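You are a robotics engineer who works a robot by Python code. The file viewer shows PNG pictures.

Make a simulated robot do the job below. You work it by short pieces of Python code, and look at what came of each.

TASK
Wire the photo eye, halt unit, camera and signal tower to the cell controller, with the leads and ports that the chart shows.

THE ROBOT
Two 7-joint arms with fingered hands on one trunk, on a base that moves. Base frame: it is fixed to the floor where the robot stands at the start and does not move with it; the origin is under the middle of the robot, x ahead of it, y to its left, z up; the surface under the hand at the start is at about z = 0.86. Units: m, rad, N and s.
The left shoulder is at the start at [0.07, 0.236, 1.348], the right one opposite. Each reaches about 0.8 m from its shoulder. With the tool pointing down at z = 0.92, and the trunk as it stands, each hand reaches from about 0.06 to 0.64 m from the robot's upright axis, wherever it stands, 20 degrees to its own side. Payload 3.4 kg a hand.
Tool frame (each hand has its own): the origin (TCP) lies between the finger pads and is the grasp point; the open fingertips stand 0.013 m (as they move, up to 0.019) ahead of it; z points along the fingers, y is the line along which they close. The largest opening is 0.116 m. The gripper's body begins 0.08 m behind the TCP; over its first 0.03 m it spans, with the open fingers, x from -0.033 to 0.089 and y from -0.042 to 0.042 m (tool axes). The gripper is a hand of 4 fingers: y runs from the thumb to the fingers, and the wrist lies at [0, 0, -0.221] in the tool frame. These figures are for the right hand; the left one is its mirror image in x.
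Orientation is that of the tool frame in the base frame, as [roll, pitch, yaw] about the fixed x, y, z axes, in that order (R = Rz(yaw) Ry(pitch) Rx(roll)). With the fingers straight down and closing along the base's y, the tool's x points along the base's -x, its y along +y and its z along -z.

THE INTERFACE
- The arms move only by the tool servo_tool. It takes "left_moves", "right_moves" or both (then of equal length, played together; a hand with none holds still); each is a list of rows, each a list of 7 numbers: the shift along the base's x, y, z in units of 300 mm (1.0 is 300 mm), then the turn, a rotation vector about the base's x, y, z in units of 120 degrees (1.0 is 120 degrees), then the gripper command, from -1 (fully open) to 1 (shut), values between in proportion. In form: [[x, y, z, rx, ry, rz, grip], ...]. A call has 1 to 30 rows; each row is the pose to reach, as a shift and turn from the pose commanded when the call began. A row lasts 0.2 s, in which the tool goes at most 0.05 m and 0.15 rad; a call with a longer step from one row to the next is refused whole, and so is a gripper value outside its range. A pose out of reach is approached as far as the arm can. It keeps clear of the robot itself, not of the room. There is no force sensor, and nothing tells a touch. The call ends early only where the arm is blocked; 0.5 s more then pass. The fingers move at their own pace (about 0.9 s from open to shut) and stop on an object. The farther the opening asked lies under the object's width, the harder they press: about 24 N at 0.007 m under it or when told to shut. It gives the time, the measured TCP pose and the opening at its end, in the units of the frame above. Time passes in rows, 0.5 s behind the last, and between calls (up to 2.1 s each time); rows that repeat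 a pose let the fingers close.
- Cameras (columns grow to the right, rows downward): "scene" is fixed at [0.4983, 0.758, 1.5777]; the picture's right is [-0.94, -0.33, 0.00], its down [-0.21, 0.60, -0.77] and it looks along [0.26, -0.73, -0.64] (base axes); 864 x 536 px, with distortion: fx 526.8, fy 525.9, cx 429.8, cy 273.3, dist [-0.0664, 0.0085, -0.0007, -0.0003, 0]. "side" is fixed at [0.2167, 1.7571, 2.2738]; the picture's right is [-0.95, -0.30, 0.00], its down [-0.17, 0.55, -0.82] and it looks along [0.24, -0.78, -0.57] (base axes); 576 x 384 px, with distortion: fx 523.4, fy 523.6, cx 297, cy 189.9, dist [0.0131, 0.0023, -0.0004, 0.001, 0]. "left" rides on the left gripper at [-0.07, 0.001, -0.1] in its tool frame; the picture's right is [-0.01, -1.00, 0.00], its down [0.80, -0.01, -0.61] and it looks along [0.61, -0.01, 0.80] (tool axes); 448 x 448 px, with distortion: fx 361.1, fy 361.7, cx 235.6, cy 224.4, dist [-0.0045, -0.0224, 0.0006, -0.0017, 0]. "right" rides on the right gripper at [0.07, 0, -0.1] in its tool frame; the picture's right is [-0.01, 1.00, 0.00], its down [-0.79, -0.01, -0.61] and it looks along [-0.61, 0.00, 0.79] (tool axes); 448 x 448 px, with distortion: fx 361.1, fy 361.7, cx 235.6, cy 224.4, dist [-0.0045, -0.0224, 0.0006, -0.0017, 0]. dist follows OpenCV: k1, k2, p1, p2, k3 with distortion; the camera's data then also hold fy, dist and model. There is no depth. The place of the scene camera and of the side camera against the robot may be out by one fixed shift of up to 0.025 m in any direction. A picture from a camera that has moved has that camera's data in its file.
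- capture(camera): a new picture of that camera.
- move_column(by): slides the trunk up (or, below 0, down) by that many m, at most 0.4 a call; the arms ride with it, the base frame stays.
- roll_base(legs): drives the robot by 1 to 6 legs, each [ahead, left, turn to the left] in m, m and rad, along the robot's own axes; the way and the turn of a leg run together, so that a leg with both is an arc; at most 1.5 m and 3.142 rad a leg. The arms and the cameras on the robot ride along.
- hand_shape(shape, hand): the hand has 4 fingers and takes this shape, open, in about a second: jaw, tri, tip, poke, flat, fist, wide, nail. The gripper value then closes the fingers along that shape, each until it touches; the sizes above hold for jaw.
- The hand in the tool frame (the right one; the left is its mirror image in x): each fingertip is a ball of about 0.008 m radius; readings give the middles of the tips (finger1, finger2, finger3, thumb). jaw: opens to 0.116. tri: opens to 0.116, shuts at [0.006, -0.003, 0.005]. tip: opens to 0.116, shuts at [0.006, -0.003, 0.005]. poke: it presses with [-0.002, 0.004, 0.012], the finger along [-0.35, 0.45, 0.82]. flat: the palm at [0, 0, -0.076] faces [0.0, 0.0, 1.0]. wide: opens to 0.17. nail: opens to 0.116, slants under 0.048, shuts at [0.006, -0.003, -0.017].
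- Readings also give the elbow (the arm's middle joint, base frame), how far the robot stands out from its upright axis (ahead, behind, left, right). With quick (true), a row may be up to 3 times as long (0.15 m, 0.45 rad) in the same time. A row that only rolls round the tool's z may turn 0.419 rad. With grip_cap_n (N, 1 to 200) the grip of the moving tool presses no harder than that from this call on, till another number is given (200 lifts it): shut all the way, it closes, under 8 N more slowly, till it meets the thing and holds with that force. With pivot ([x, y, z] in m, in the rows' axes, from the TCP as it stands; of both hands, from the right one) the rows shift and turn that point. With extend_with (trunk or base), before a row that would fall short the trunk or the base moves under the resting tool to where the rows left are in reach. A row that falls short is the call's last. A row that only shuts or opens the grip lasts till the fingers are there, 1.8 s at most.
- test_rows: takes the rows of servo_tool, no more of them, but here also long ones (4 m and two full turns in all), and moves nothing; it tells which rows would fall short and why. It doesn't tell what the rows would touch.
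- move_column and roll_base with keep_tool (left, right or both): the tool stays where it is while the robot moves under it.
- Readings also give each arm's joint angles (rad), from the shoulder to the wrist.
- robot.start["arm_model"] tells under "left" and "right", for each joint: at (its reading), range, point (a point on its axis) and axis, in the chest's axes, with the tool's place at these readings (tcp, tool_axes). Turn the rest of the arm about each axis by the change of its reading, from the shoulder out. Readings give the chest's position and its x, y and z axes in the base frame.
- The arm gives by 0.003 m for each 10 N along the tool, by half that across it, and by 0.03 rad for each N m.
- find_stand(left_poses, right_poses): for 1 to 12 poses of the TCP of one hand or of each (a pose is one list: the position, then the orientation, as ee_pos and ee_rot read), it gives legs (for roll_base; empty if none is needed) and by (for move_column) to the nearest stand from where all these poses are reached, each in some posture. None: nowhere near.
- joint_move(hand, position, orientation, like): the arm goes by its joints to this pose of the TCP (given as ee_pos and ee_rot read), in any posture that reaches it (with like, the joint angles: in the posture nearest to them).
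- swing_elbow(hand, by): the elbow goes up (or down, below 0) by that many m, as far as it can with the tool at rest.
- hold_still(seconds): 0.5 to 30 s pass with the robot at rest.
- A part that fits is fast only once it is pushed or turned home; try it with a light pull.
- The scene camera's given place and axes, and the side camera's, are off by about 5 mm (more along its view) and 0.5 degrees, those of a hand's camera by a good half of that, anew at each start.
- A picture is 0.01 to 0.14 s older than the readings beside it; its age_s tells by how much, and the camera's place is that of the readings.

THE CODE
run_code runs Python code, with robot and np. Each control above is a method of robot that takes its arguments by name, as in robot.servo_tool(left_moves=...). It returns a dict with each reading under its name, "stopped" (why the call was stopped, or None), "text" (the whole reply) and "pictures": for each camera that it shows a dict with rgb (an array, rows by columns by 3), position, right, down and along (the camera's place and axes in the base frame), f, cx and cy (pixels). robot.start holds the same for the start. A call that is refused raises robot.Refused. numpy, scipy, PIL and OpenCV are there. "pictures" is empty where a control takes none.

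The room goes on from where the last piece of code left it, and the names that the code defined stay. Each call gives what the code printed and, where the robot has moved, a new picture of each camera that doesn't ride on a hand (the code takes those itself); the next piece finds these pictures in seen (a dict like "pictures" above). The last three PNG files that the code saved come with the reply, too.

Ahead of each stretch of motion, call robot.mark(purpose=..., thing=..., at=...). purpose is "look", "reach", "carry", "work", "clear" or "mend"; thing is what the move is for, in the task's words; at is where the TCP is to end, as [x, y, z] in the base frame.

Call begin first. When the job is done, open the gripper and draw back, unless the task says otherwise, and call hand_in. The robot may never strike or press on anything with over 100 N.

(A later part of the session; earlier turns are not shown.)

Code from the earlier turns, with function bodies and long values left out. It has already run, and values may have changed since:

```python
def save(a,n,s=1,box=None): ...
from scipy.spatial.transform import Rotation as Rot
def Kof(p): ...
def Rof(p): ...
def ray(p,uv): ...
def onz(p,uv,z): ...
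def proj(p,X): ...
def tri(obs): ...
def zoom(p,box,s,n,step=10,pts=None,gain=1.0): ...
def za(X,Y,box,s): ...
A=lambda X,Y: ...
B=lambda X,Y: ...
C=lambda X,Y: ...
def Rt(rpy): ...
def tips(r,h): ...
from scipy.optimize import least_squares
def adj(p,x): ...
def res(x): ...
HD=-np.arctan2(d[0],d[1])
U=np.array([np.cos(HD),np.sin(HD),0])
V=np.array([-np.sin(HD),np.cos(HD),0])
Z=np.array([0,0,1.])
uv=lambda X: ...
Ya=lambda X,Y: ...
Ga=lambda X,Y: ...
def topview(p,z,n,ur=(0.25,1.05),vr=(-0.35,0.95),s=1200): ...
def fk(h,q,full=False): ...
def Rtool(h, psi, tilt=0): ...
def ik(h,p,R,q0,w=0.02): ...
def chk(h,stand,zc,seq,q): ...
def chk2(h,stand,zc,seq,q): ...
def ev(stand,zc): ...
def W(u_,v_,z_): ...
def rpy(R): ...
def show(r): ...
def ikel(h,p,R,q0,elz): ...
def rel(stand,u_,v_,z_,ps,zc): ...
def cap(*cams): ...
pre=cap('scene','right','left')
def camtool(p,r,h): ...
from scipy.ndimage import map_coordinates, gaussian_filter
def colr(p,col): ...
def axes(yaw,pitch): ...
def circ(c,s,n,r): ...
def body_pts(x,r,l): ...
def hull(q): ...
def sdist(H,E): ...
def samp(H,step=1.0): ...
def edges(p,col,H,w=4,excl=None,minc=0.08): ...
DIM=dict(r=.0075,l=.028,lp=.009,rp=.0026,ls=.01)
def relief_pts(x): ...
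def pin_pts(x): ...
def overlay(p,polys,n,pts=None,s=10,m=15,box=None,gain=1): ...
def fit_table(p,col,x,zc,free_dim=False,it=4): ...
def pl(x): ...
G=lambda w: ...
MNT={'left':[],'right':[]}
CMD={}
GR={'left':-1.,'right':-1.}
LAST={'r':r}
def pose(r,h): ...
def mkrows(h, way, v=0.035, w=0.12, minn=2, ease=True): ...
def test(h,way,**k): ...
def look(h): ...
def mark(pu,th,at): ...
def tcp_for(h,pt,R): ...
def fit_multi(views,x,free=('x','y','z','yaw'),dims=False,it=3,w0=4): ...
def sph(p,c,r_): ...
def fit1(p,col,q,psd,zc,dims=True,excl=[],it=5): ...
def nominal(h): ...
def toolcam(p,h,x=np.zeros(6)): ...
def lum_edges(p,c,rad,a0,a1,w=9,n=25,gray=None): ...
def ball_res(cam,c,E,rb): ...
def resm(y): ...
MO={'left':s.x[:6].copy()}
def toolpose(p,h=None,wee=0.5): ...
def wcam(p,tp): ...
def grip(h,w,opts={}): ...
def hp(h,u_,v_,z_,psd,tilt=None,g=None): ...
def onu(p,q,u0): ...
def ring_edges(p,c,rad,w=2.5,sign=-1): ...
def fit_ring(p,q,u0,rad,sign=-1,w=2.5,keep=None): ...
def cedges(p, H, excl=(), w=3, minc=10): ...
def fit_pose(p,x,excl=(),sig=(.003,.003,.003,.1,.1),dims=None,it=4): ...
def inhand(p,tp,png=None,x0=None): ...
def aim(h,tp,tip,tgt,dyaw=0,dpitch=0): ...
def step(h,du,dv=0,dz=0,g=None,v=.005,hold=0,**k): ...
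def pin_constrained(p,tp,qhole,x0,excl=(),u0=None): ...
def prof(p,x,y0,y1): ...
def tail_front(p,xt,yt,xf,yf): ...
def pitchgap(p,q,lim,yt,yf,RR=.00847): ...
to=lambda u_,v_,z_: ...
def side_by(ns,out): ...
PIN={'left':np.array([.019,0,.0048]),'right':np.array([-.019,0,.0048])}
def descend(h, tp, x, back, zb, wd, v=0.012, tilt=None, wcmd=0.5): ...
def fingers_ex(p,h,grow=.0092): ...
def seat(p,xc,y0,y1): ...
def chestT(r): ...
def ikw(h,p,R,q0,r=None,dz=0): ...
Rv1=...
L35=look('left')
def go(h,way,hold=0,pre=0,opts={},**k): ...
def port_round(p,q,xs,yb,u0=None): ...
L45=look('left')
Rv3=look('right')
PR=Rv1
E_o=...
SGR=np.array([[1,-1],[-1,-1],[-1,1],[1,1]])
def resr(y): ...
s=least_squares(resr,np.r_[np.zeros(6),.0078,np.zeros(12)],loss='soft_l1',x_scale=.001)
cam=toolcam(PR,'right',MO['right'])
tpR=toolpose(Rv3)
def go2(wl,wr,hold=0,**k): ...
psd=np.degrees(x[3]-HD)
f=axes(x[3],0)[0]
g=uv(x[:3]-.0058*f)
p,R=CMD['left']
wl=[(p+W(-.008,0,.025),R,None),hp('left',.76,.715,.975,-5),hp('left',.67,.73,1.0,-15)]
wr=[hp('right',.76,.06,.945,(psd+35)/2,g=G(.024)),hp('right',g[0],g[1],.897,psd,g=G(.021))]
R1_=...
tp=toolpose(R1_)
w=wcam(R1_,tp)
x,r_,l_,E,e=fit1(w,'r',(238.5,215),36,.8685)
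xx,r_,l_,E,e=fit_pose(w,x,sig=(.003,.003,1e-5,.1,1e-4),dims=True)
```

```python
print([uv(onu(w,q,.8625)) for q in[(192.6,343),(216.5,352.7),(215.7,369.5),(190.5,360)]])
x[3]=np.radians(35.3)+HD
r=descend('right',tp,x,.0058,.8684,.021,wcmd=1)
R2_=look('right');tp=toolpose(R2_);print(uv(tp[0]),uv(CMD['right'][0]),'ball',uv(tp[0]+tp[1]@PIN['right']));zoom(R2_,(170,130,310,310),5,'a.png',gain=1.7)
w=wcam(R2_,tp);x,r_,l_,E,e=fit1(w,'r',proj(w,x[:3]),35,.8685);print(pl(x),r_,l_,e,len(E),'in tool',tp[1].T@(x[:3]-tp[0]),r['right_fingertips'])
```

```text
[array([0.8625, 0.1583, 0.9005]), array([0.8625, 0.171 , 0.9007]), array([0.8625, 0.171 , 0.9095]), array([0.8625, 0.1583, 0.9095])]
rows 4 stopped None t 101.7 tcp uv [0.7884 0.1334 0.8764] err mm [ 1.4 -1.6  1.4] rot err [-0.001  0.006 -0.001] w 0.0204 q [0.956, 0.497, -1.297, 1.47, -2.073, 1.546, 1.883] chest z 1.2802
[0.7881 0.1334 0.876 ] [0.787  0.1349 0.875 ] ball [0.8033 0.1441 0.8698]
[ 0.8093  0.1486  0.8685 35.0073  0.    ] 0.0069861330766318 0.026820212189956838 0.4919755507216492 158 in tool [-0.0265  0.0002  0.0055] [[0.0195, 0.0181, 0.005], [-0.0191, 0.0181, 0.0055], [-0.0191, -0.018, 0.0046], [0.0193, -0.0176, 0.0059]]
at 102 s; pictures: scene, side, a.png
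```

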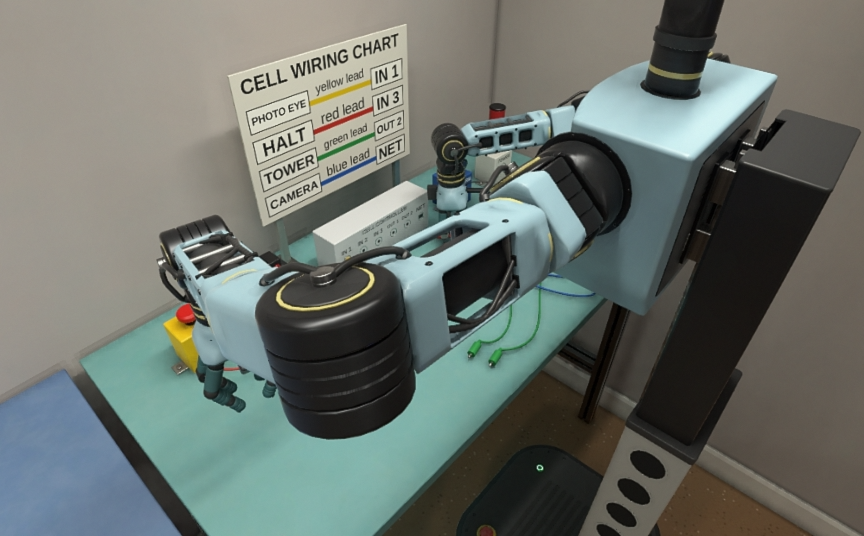

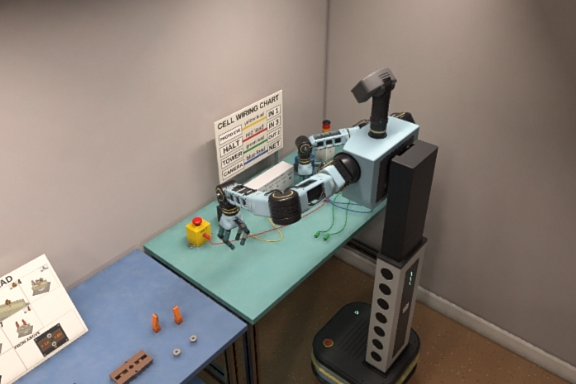

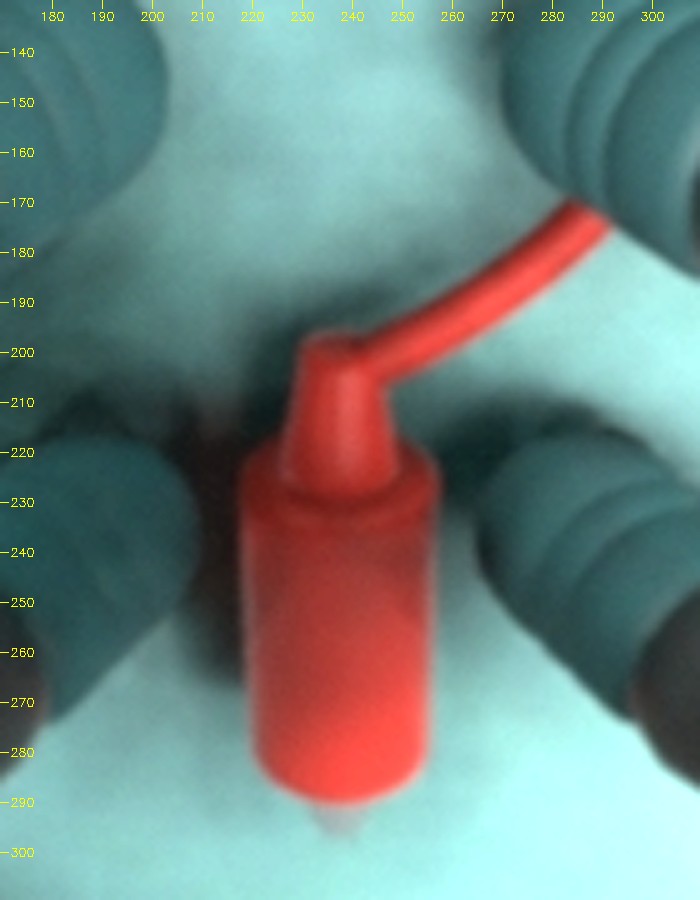

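```python
f=axes(x[3],0)[0];p,R=CMD['right']
r=go('right',[(p+f*.0008-Z*.0003,R,1.0),(p+f*.001-Z*.0017,R,1.0)],v=.001,hold=4)
R3_=look('right');tp3=toolpose(R3_);print(uv(tp3[0]),uv(CMD['right'][0]),'ball',uv(tp3[0]+tp3[1]@PIN['right']),r['right_fingertips']);zoom(R3_,(170,130,310,310),5,'a.png',gain=1.7)
```

```text
rows 7 stopped None t 104.1 tcp uv [0.7875 0.1341 0.8756] err mm [-0.4 -1.4  2.3] rot err [-0.     0.004 -0.001] w 0.0037 q [0.956, 0.494, -1.297, 1.464, -2.075, 1.541, 1.881] chest z 1.2815
[0.7878 0.1342 0.8752] [0.7878 0.1355 0.8733] ball [0.803  0.1449 0.869 ] [[0.0188, 0.004, 0.0036], [-0.0183, 0.0138, 0.0035], [-0.0196, -0.0113, 0.0038], [0.0195, -0.0053, 0.003]]
at 104 s; pictures: scene, side, a.png
```

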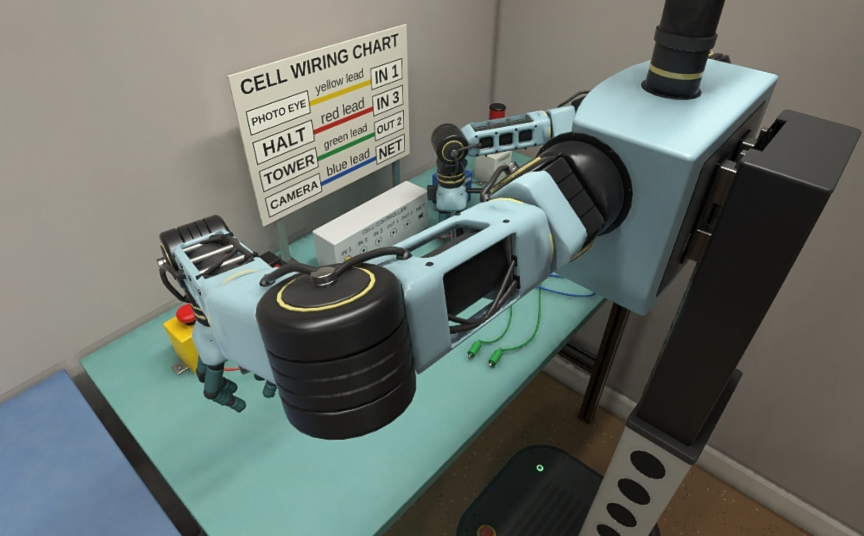

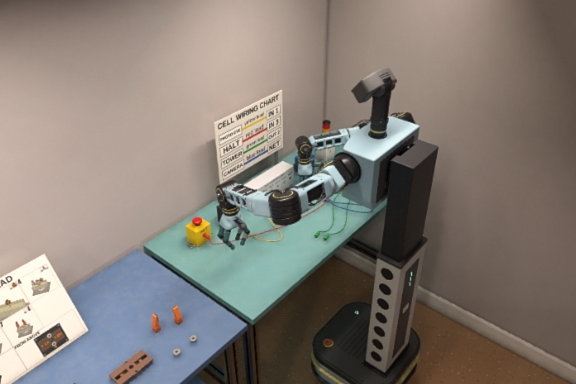

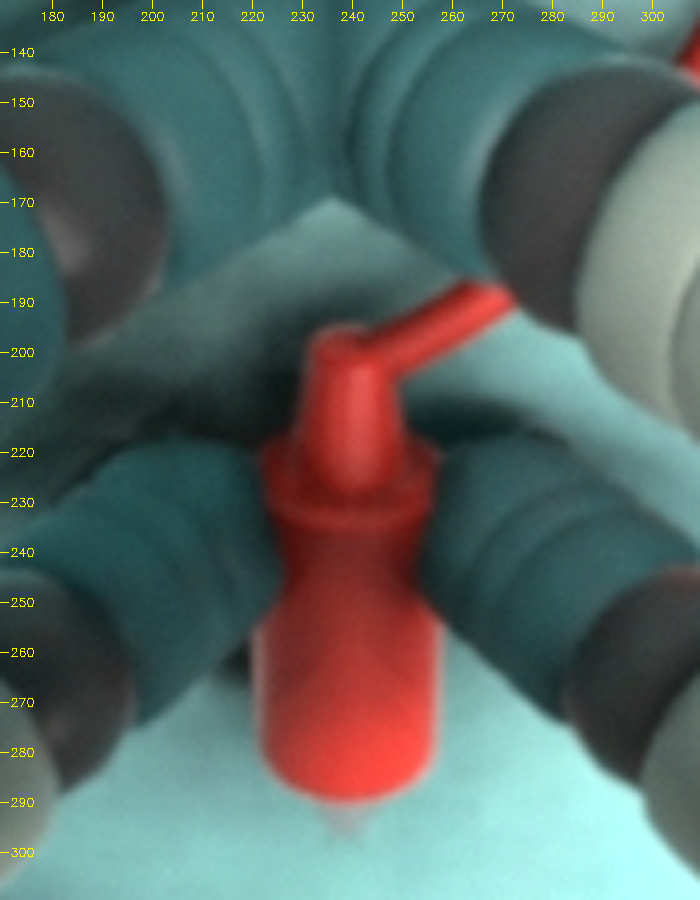

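```python
p0,R0=CMD['right']
way=[(p0+[0,0,.022],R0,None),hp('right',.797,.22,.912,16),hp('right',.811,.296,.9055,0)]
test('right',way)
mark('carry','red lead',way[-1][0])
r=go('right',way,hold=1);print(r['right_fingertips'])
R4_=look('right');save(R4_['rgb'],'a.png',2);zoom(R4_,(120,170,350,380),5,'b.png',gain=1.3)
```

```text
8 every row is in reach
right fingertips at the last pose, as now bent (base frame): [[0.83, -0.016, 0.909], [0.868, -0.022, 0.906], [0.859, -0.044, 0.906], [0.826, -0.024, 0.91]]
rows 9 stopped None t 106.5 tcp uv [0.7929 0.2938 0.9124] err mm [ 0.5 -2.2  0.8] rot err [0.    0.002 0.002] w 0.0037 q [1.028, 0.007, -1.246, 1.112, -2.133, 1.618, 2.585] chest z 1.2805
[[0.0188, 0.004, 0.0036], [-0.0183, 0.0138, 0.0035], [-0.0196, -0.0113, 0.0038], [0.0195, -0.0053, 0.003]]
at 107 s; pictures: scene, side, a.png, b.png
```

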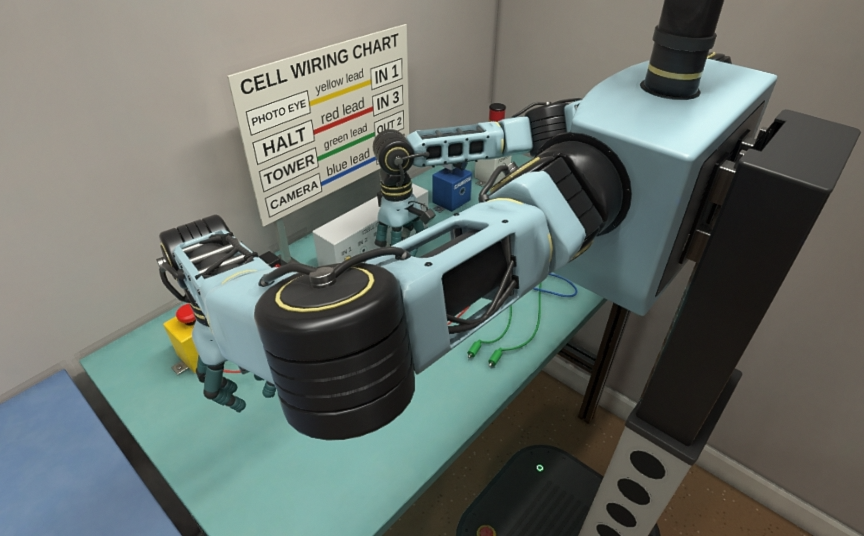

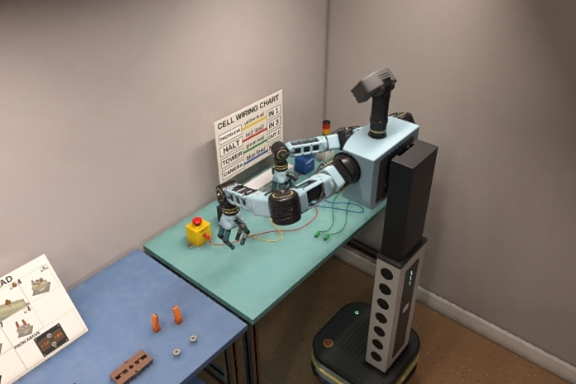

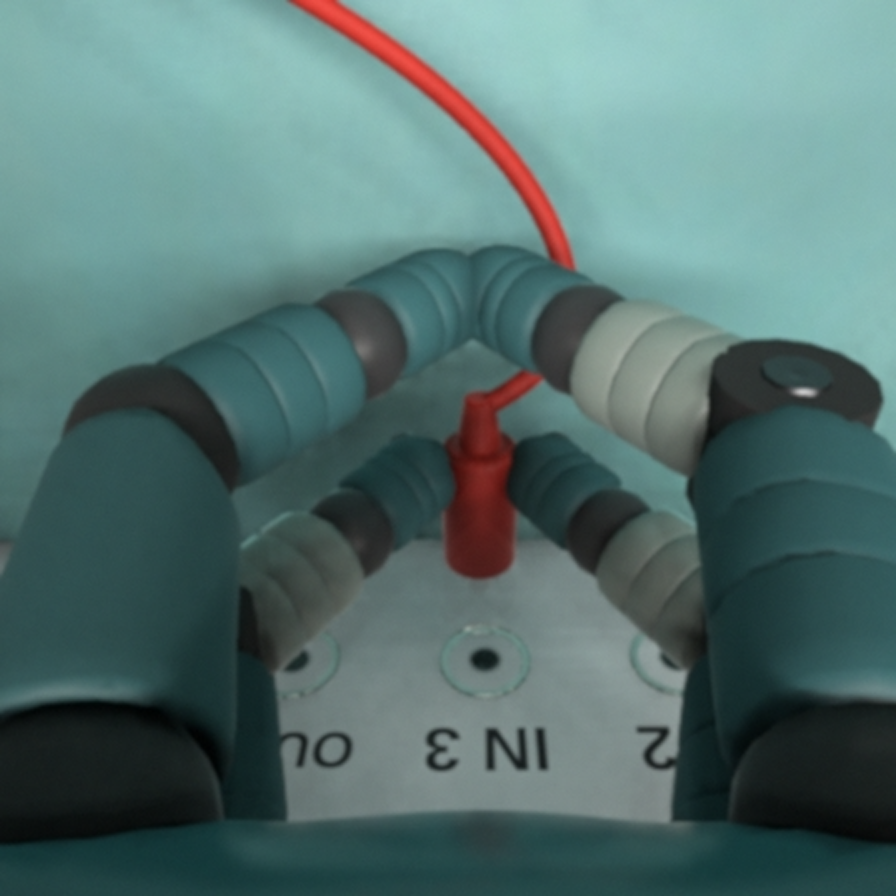

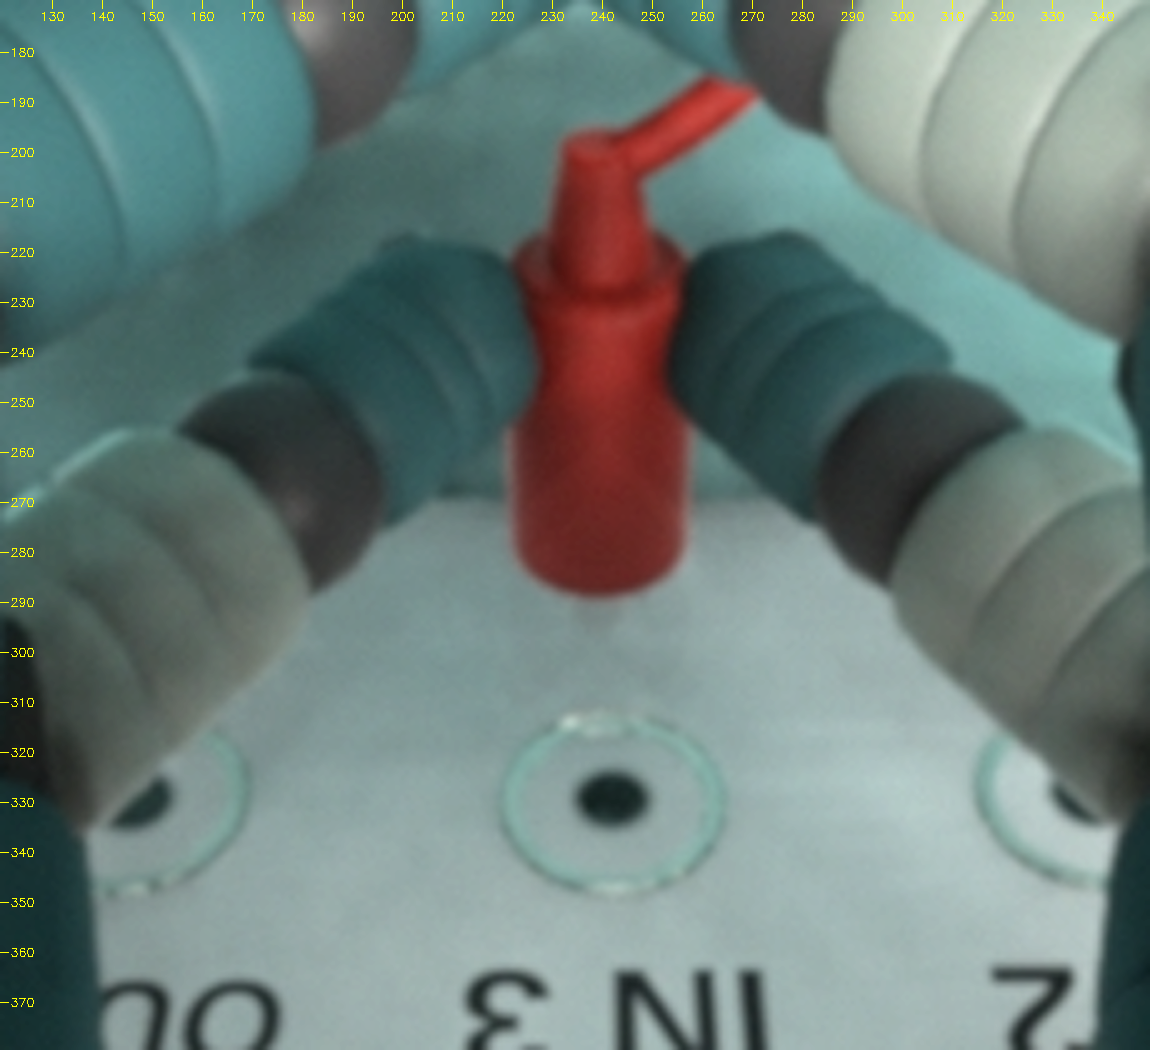

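```python
def carry_pose(p0,p1,col,q0,psd,tail0,front0,tail1,front1,zc=.8685):
    # p0: closed on the table (level, known height); p1: in the air. Unknown: slide along tool z and pitch about the pinch
    h=p0['cam'];tp0=toolpose(p0);w0=wcam(p0,tp0);tp1=toolpose(p1);w1=wcam(p1,tp1)
    F0=onz(w0,front0,zc+DIM['r']);T0=onz(w0,tail0,zc-.0018);f0=(F0-T0)*[1,1,0];Ln=np.linalg.norm(f0);f0/=Ln
    loc=lambda X:tp0[1].T@(X-tp0[0]);Fl,Tl=loc(F0),loc(T0);tipl=loc(F0-Z*DIM['r']+f0*DIM['lp']);fl=tp0[1].T@f0
    piv=PIN[h]
    def mv(X,y):return tp1[0]+tp1[1]@(Rot.from_rotvec([0,y[0],y[2]]).as_matrix()@(X-piv)+piv+[0,y[3],y[1]])
    s=least_squares(lambda y:np.r_[proj(w1,mv(Fl,y))-front1,proj(w1,mv(Tl,y))-tail1],np.zeros(4),x_scale=[.03,.001,.03,.001])
    tip=mv(tipl,s.x);f1=(tip-mv(tipl-fl*.02,s.x))/.02
    print('len',round(Ln,4),'slide mm',(s.x[1]*1e3).round(2),'tip',uv(tip),'yaw',np.degrees(np.arctan2(f1@V,f1@U)).round(2),'pitch',np.degrees(np.arcsin(f1[2])).round(2))
    return tip,f1
def midx(p,y,xc,hw,col):
    C_=colr(p,col);xs=np.arange(xc-hw-5,xc+hw+5,.1);v=np.mean([map_coordinates(C_,[xs*0+y+d,xs],order=1) for d in(-1,0,1)],0);g=gaussian_filter(np.gradient(v),6)
    m=len(xs)//2;a,b=xs[np.argmax(g[:m])],xs[m+np.argmin(g[m:])];return (a+b)/2,b-a
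def cprof(p,x,y,col,sg):
    C_=colr(p,col);ys=np.arange(y-4,y+4,.1);v=np.mean([map_coordinates(C_,[ys,ys*0+x+d],order=1) for d in(-1,0,1)],0);return ys[np.argmax(sg*gaussian_filter(np.gradient(v),6))]
def feats(p,col,xt,yt,xf,yf):
    ty=cprof(p,xt-3,yt,col,1);fy=np.mean([cprof(p,xf+d,yf,col,-1) for d in(-1,1)]);tx,_=midx(p,ty+17,xt,9,col);fx,wd=midx(p,fy-17,xf,18,col)
    print('tail',round(tx,2),round(ty,2),'front',round(fx,2),round(fy,2),'width',round(wd,2));return np.array([tx,ty]),np.array([fx,fy])
t0,f0=feats(R3_,'r',239,194.7,239,289.8);t1,f1=feats(R4_,'r',239,195.5,239.5,288.8)
tip,fd=carry_pose(R3_,R4_,'r',None,35,t0,f0,t1,f1)
tp=toolpose(R4_);print(uv(tp[0]),uv(CMD['right'][0]))
c=port_round(R4_,(242,329.3),(213,264),269.3)
```

```text
tail 240.35 196.3 front 239.35 289.5 width 34.1
tail 239.4 196.2 front 239.4 288.15 width 33.4
len 0.0369 slide mm 0.37 tip [0.8404 0.2948 0.9041] yaw -0.23 pitch -1.53
[0.7929 0.294  0.9119] [0.7924 0.296  0.9116]
foot [array([0.8646, 0.2803, 0.861 ]), array([0.8653, 0.3092, 0.861 ])]
port [0.8649 0.2961 0.9038] 0.00315
at 107 s; pictures: none, as the robot has not moved
```

```python
wp=aim('right',tp,tip,W(.861,.2961,.9048),.2,1.2)
mark('carry','red lead',wp[0])
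r=go('right',[wp],v=.01)
R5_=look('right');tp=toolpose(R5_);print(uv(tp[0]),uv(CMD['right'][0]),r['right_fingertips'])
zoom(R5_,(190,180,290,330),7,'a.png',gain=1.4)
def hole_px(p,q):
    w=wcam(p,toolpose(p));c,rr,E,e=fit_ring(w,q,.865,.0103,1 if False else -1,2.0,keep=lambda E:E[:,1]>q[1]-8);return proj(w,c),rr
```

```text
rows 3 stopped None t 107.5 tcp uv [0.814  0.2949 0.9113] err mm [ 1.2 -2.3 -0. ] rot err [-0.002  0.006 -0.002] w 0.0037 q [1.063, -0.04, -1.244, 0.99, -2.136, 1.585, 2.522] chest z 1.2805
[0.8134 0.2944 0.9109] [0.8129 0.2971 0.9113] [[0.0188, 0.004, 0.0036], [-0.0183, 0.0138, 0.0035], [-0.0196, -0.0113, 0.0038], [0.0195, -0.0053, 0.003]]
at 108 s; pictures: scene, side, a.png
```

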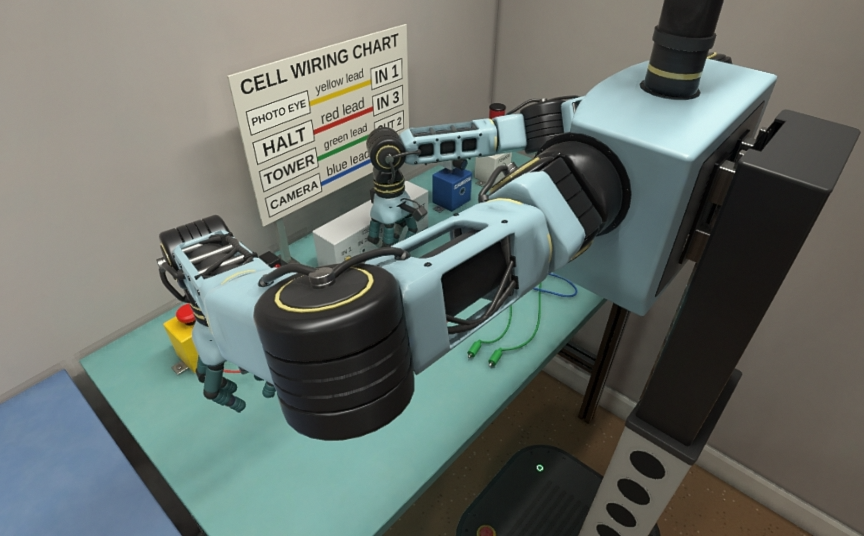

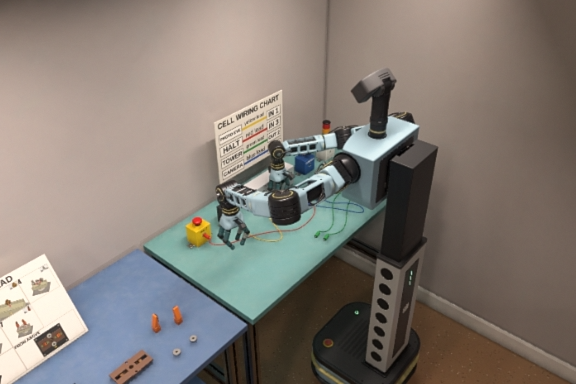

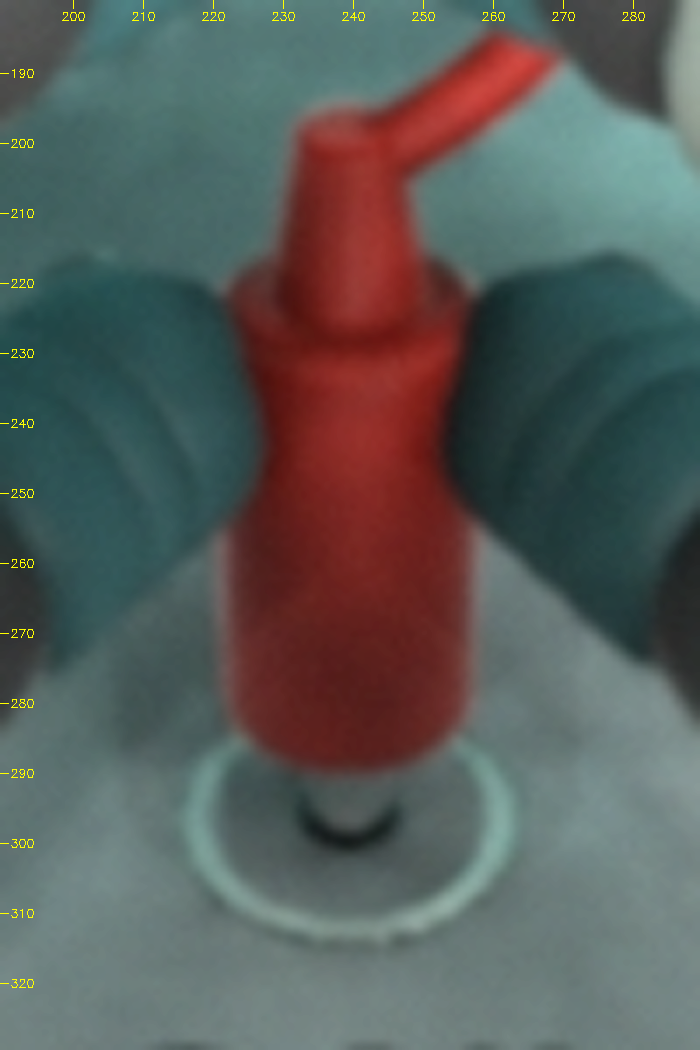

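```python
mark('work','red lead',CMD['right'][0]+W(.010,0,0))
r=step('right',.0065,0,0,v=.002)
R6_=look('right');tp=toolpose(R6_);print(uv(tp[0]),uv(CMD['right'][0]),r['right_fingertips'])
zoom(R6_,(190,180,290,330),7,'a.png',gain=1.4)
```

```text
rows 4 stopped None t 108.7 tcp uv [0.8186 0.2946 0.9118] err mm [-0.8 -2.6  0.5] rot err [-0.002  0.006 -0.002] w 0.0037 q [1.073, -0.063, -1.243, 0.935, -2.133, 1.571, 2.496] chest z 1.2795
[0.818  0.295  0.9113] [0.8194 0.2971 0.9113] [[0.0188, 0.004, 0.0036], [-0.0183, 0.0138, 0.0035], [-0.0196, -0.0113, 0.0038], [0.0195, -0.0053, 0.003]]
at 109 s; pictures: scene, side, a.png
```

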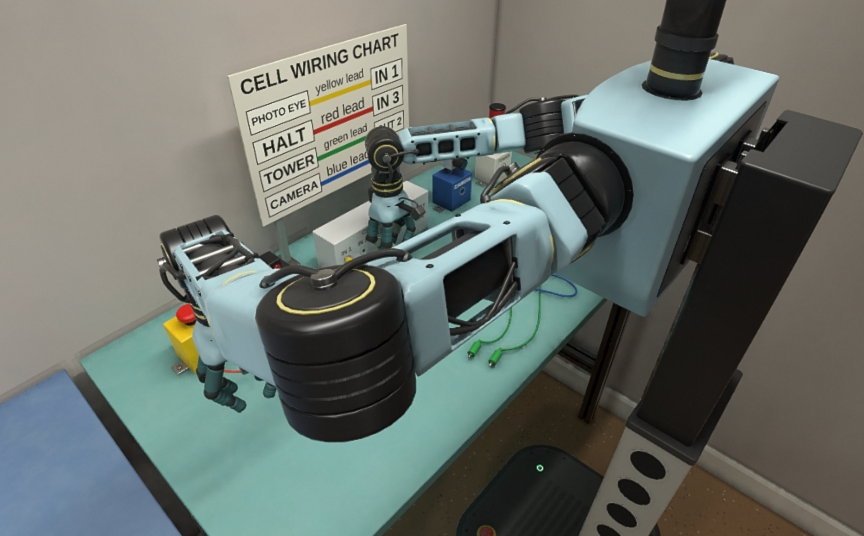

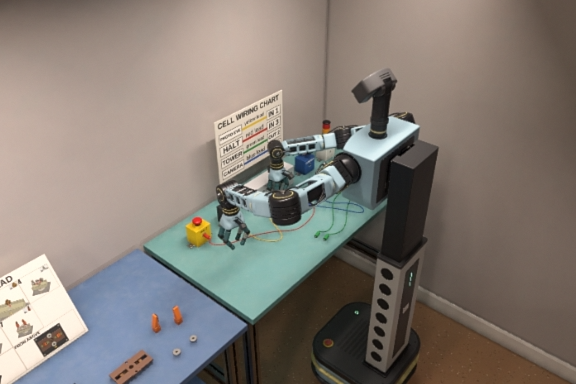

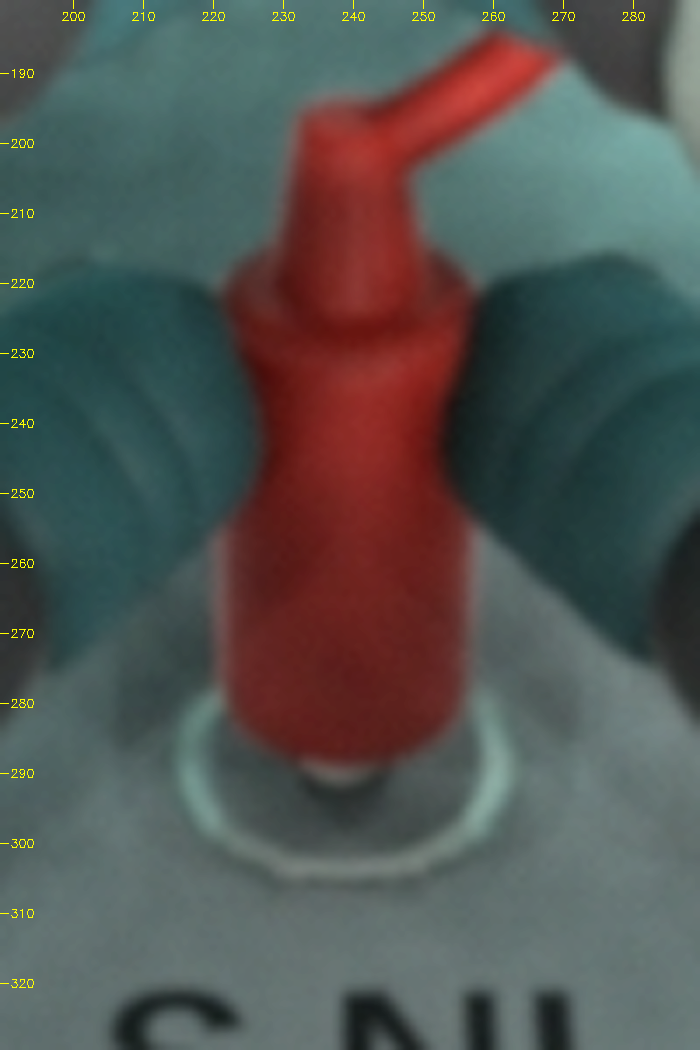

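```python
r=step('right',.0085,0,0,v=.002)
R7_=look('right');tp=toolpose(R7_);print(uv(tp[0]),uv(CMD['right'][0]),r['right_fingertips'])
zoom(R7_,(190,170,290,320),7,'a.png',gain=1.6);seat(R7_,238,282,298)
```

```text
rows 5 stopped None t 110.1 tcp uv [0.825  0.2957 0.9132] err mm [-2.8 -1.5  1.9] rot err [ 0.001  0.007 -0.   ] w 0.0037 q [1.089, -0.089, -1.239, 0.869, -2.126, 1.56, 2.464] chest z 1.2799
[0.8243 0.2958 0.9122] [0.8279 0.2971 0.9113] [[0.0188, 0.004, 0.0036], [-0.0183, 0.0138, 0.0035], [-0.0196, -0.0113, 0.0038], [0.0195, -0.0053, 0.003]]
66 282:53/16/14 283:51/16/14 284:49/16/14 285:47/16/13 286:41/15/12 287:38/18/16 288:37/26/25 289:36/32/31 290:39/39/37 291:51/49/47 292:65/63/59 293:82/79/75 294:85/86/81 295:70/73/69 296:58/63/60 297:58/64/62 298:59/65/63
at 110 s; pictures: scene, side, a.png
```

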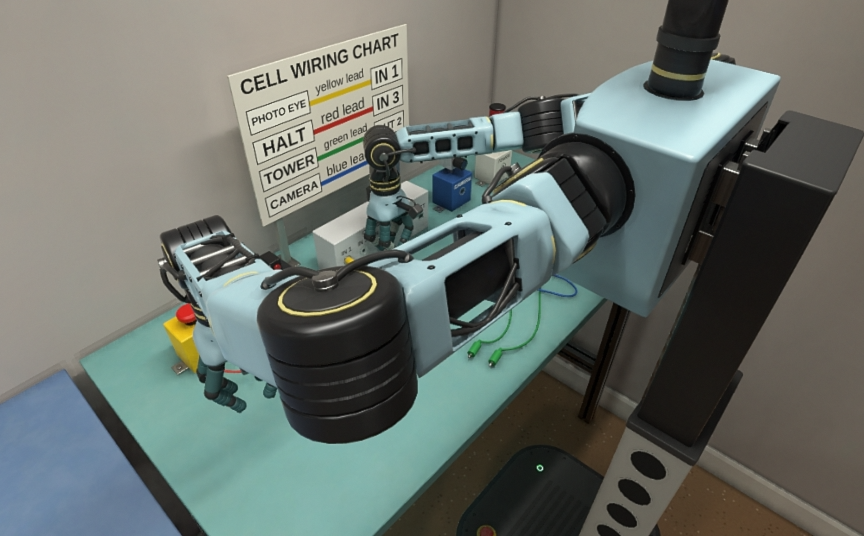

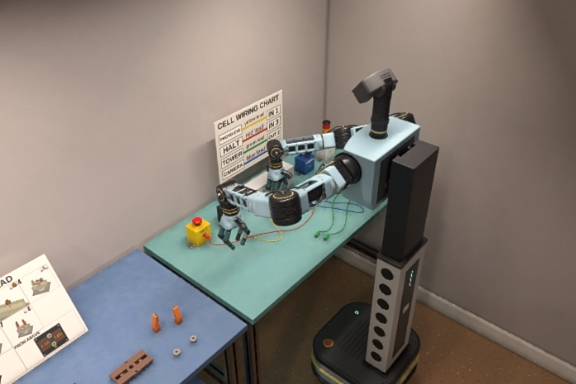

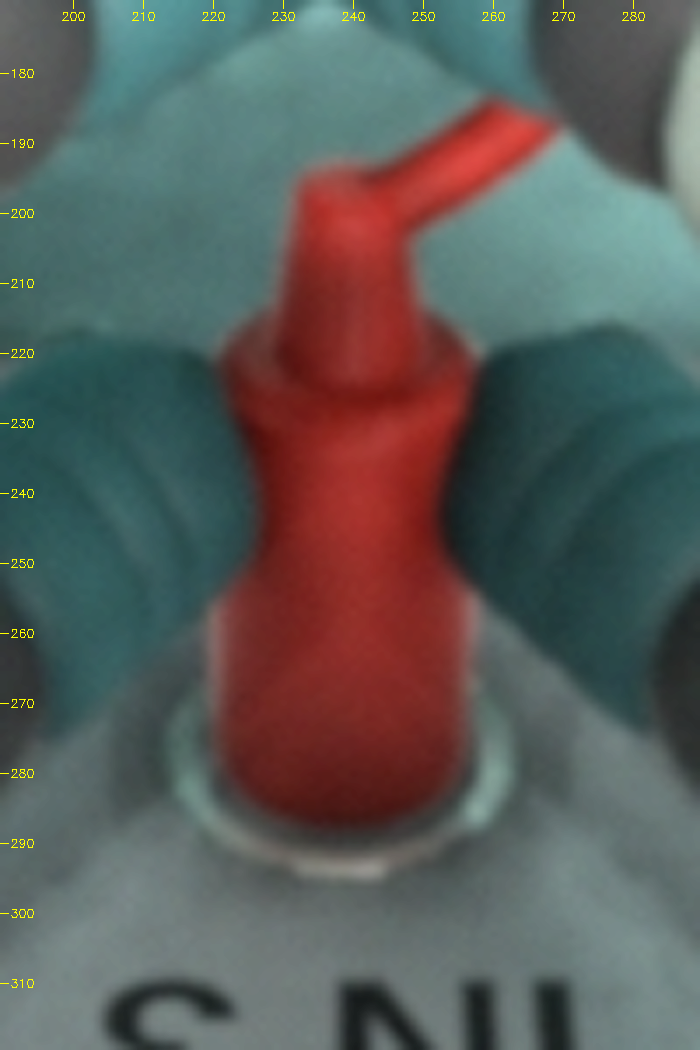

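```python
r=step('right',.0035,-.0003,-.0005,v=.002)
R8_=look('right');print(uv(toolpose(R8_)[0]),uv(CMD['right'][0]));zoom(R8_,(190,170,290,320),6,'t1.png',gain=1.6)
lag=(CMD['right'][0]-toolpose(R8_)[0])@U+.0006;print('lag',lag)
r=step('right',-(lag+.0012),.0005,.0005,v=.004,hold=1)
R9_=look('right');print(uv(toolpose(R9_)[0]),uv(CMD['right'][0]));zoom(R9_,(190,170,290,320),6,'t2.png',gain=1.6)
side_by(['t1.png','t2.png'],'a.png')
for p_ in(R8_,R9_):seat(p_,238,282,298)
```

```text
rows 3 stopped None t 111.0 tcp uv [0.8256 0.2957 0.9131] err mm [-5.8 -1.1  2.3] rot err [-0.     0.009 -0.   ] w 0.0037 q [1.094, -0.099, -1.239, 0.845, -2.124, 1.555, 2.452] chest z 1.2801
[0.8251 0.2955 0.9124] [0.8314 0.2968 0.9108]
lag 0.0068660936729738435
rows 4 stopped None t 111.9 tcp uv [0.8247 0.2959 0.9129] err mm [ 1.3 -1.5  1.6] rot err [-0.004  0.004 -0.002] w 0.0037 q [1.084, -0.079, -1.243, 0.899, -2.131, 1.564, 2.482] chest z 1.2792
[0.8243 0.2962 0.9122] [0.8233 0.2973 0.9113]
67 282:51/17/14 283:49/15/13 284:46/14/12 285:43/14/12 286:40/15/13 287:37/19/18 288:33/24/23 289:33/28/27 290:42/39/37 291:54/52/49 292:59/58/54 293:52/52/49 294:45/48/46 295:48/52/51 296:52/56/56 297:53/58/58 298:55/60/59
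68 282:56/18/16 283:55/19/16 284:53/17/15 285:51/16/14 286:49/15/13 287:46/16/15 288:43/20/19 289:40/28/27 290:40/35/34 291:43/42/40 292:52/51/49 293:60/58/54 294:59/57/53 295:49/49/46 296:47/51/49 297:54/60/57 298:57/63/61
at 112 s; pictures: scene, side, a.png
```

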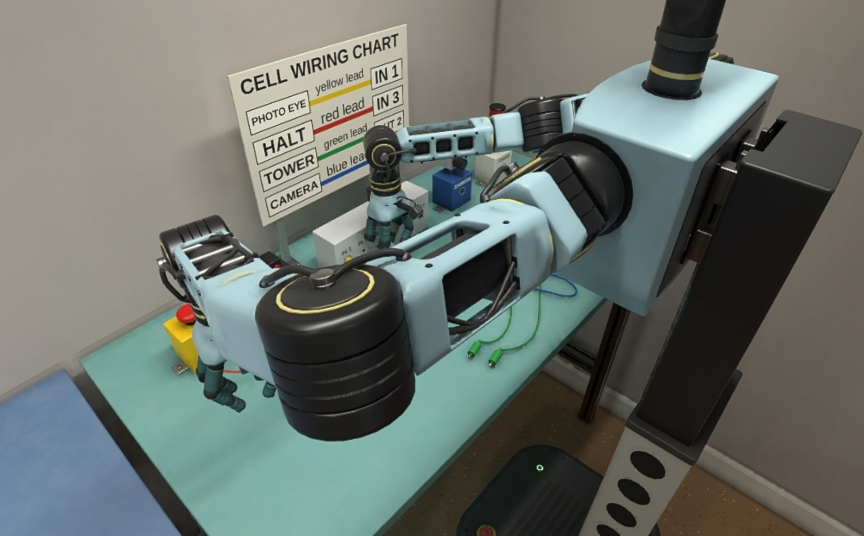

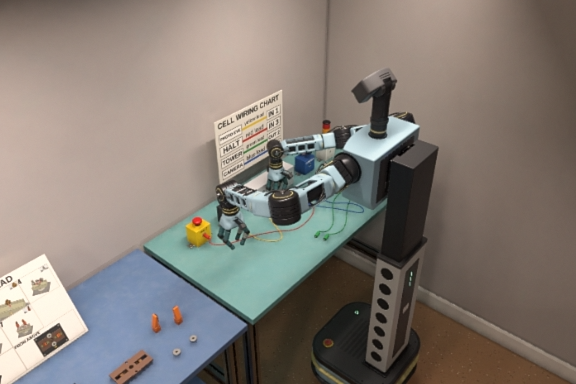

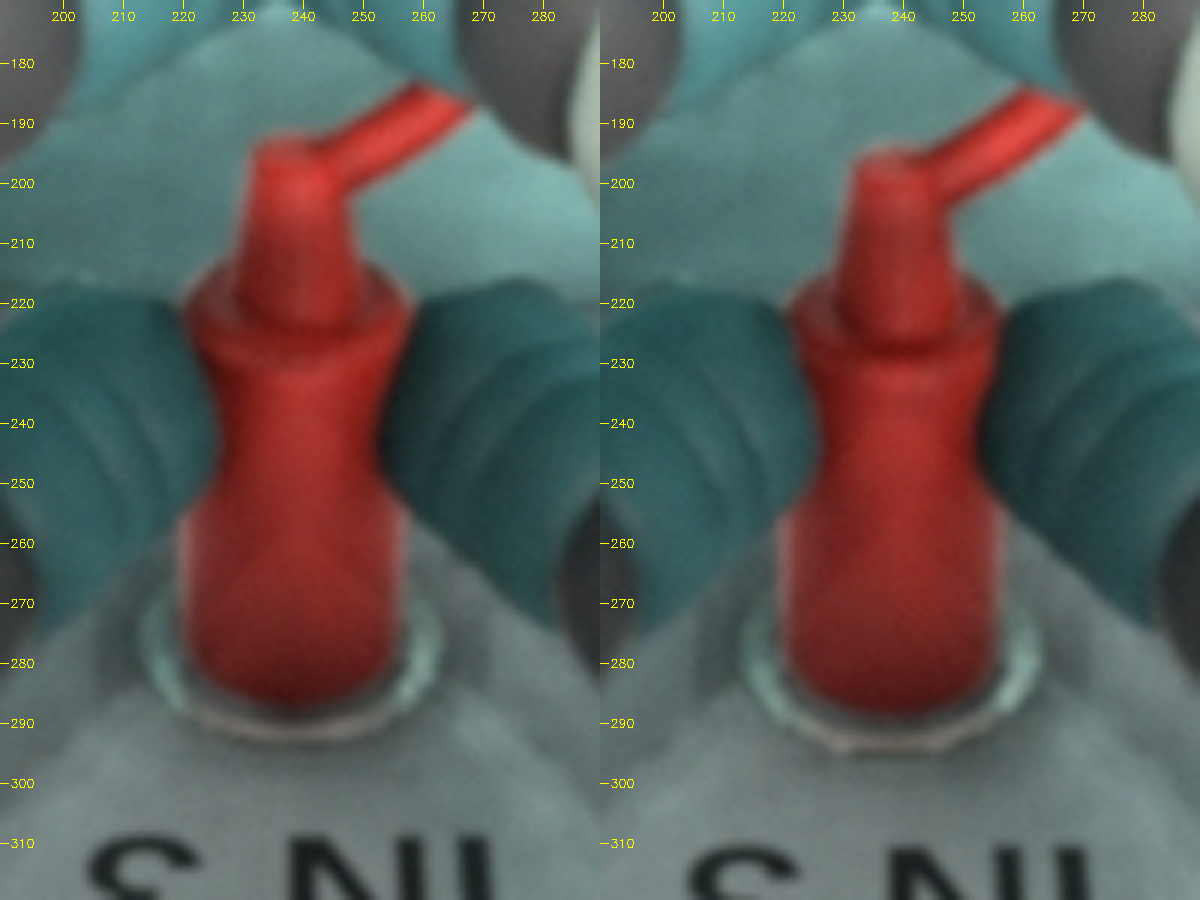

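```python
p,R=CMD['right'];mark('clear','red lead',p+W(-.012,0,.03))
r=grip('right',.022)
R10_=look('right');seat(R10_,238,283,299)
sd=cap('side');zoom(sd,(295,165,385,235),12,'a.png')
zoom(L35,(345,0,448,140),8,'b.png',gain=1.2)
zoom(pre['scene'],(470,238,520,278),22,'c.png',step=5)
```

```text
stopped None t 113.0 w 0.0219 [[0.019, 0.0195, 0.0031], [-0.019, 0.0204, 0.0058], [-0.0183, -0.0203, 0.0045], [0.0196, -0.0192, 0.005]]
69 283:56/17/14 284:53/17/14 285:50/15/12 286:47/14/12 287:44/16/14 288:40/21/20 289:38/28/27 290:37/33/32 291:41/39/37 292:49/46/44 293:56/51/48 294:56/53/50 295:52/52/50 296:53/56/54 297:56/61/60 298:58/63/62 299:59/64/63
at 113 s; pictures: scene, side, a.png, b.png, c.png
```

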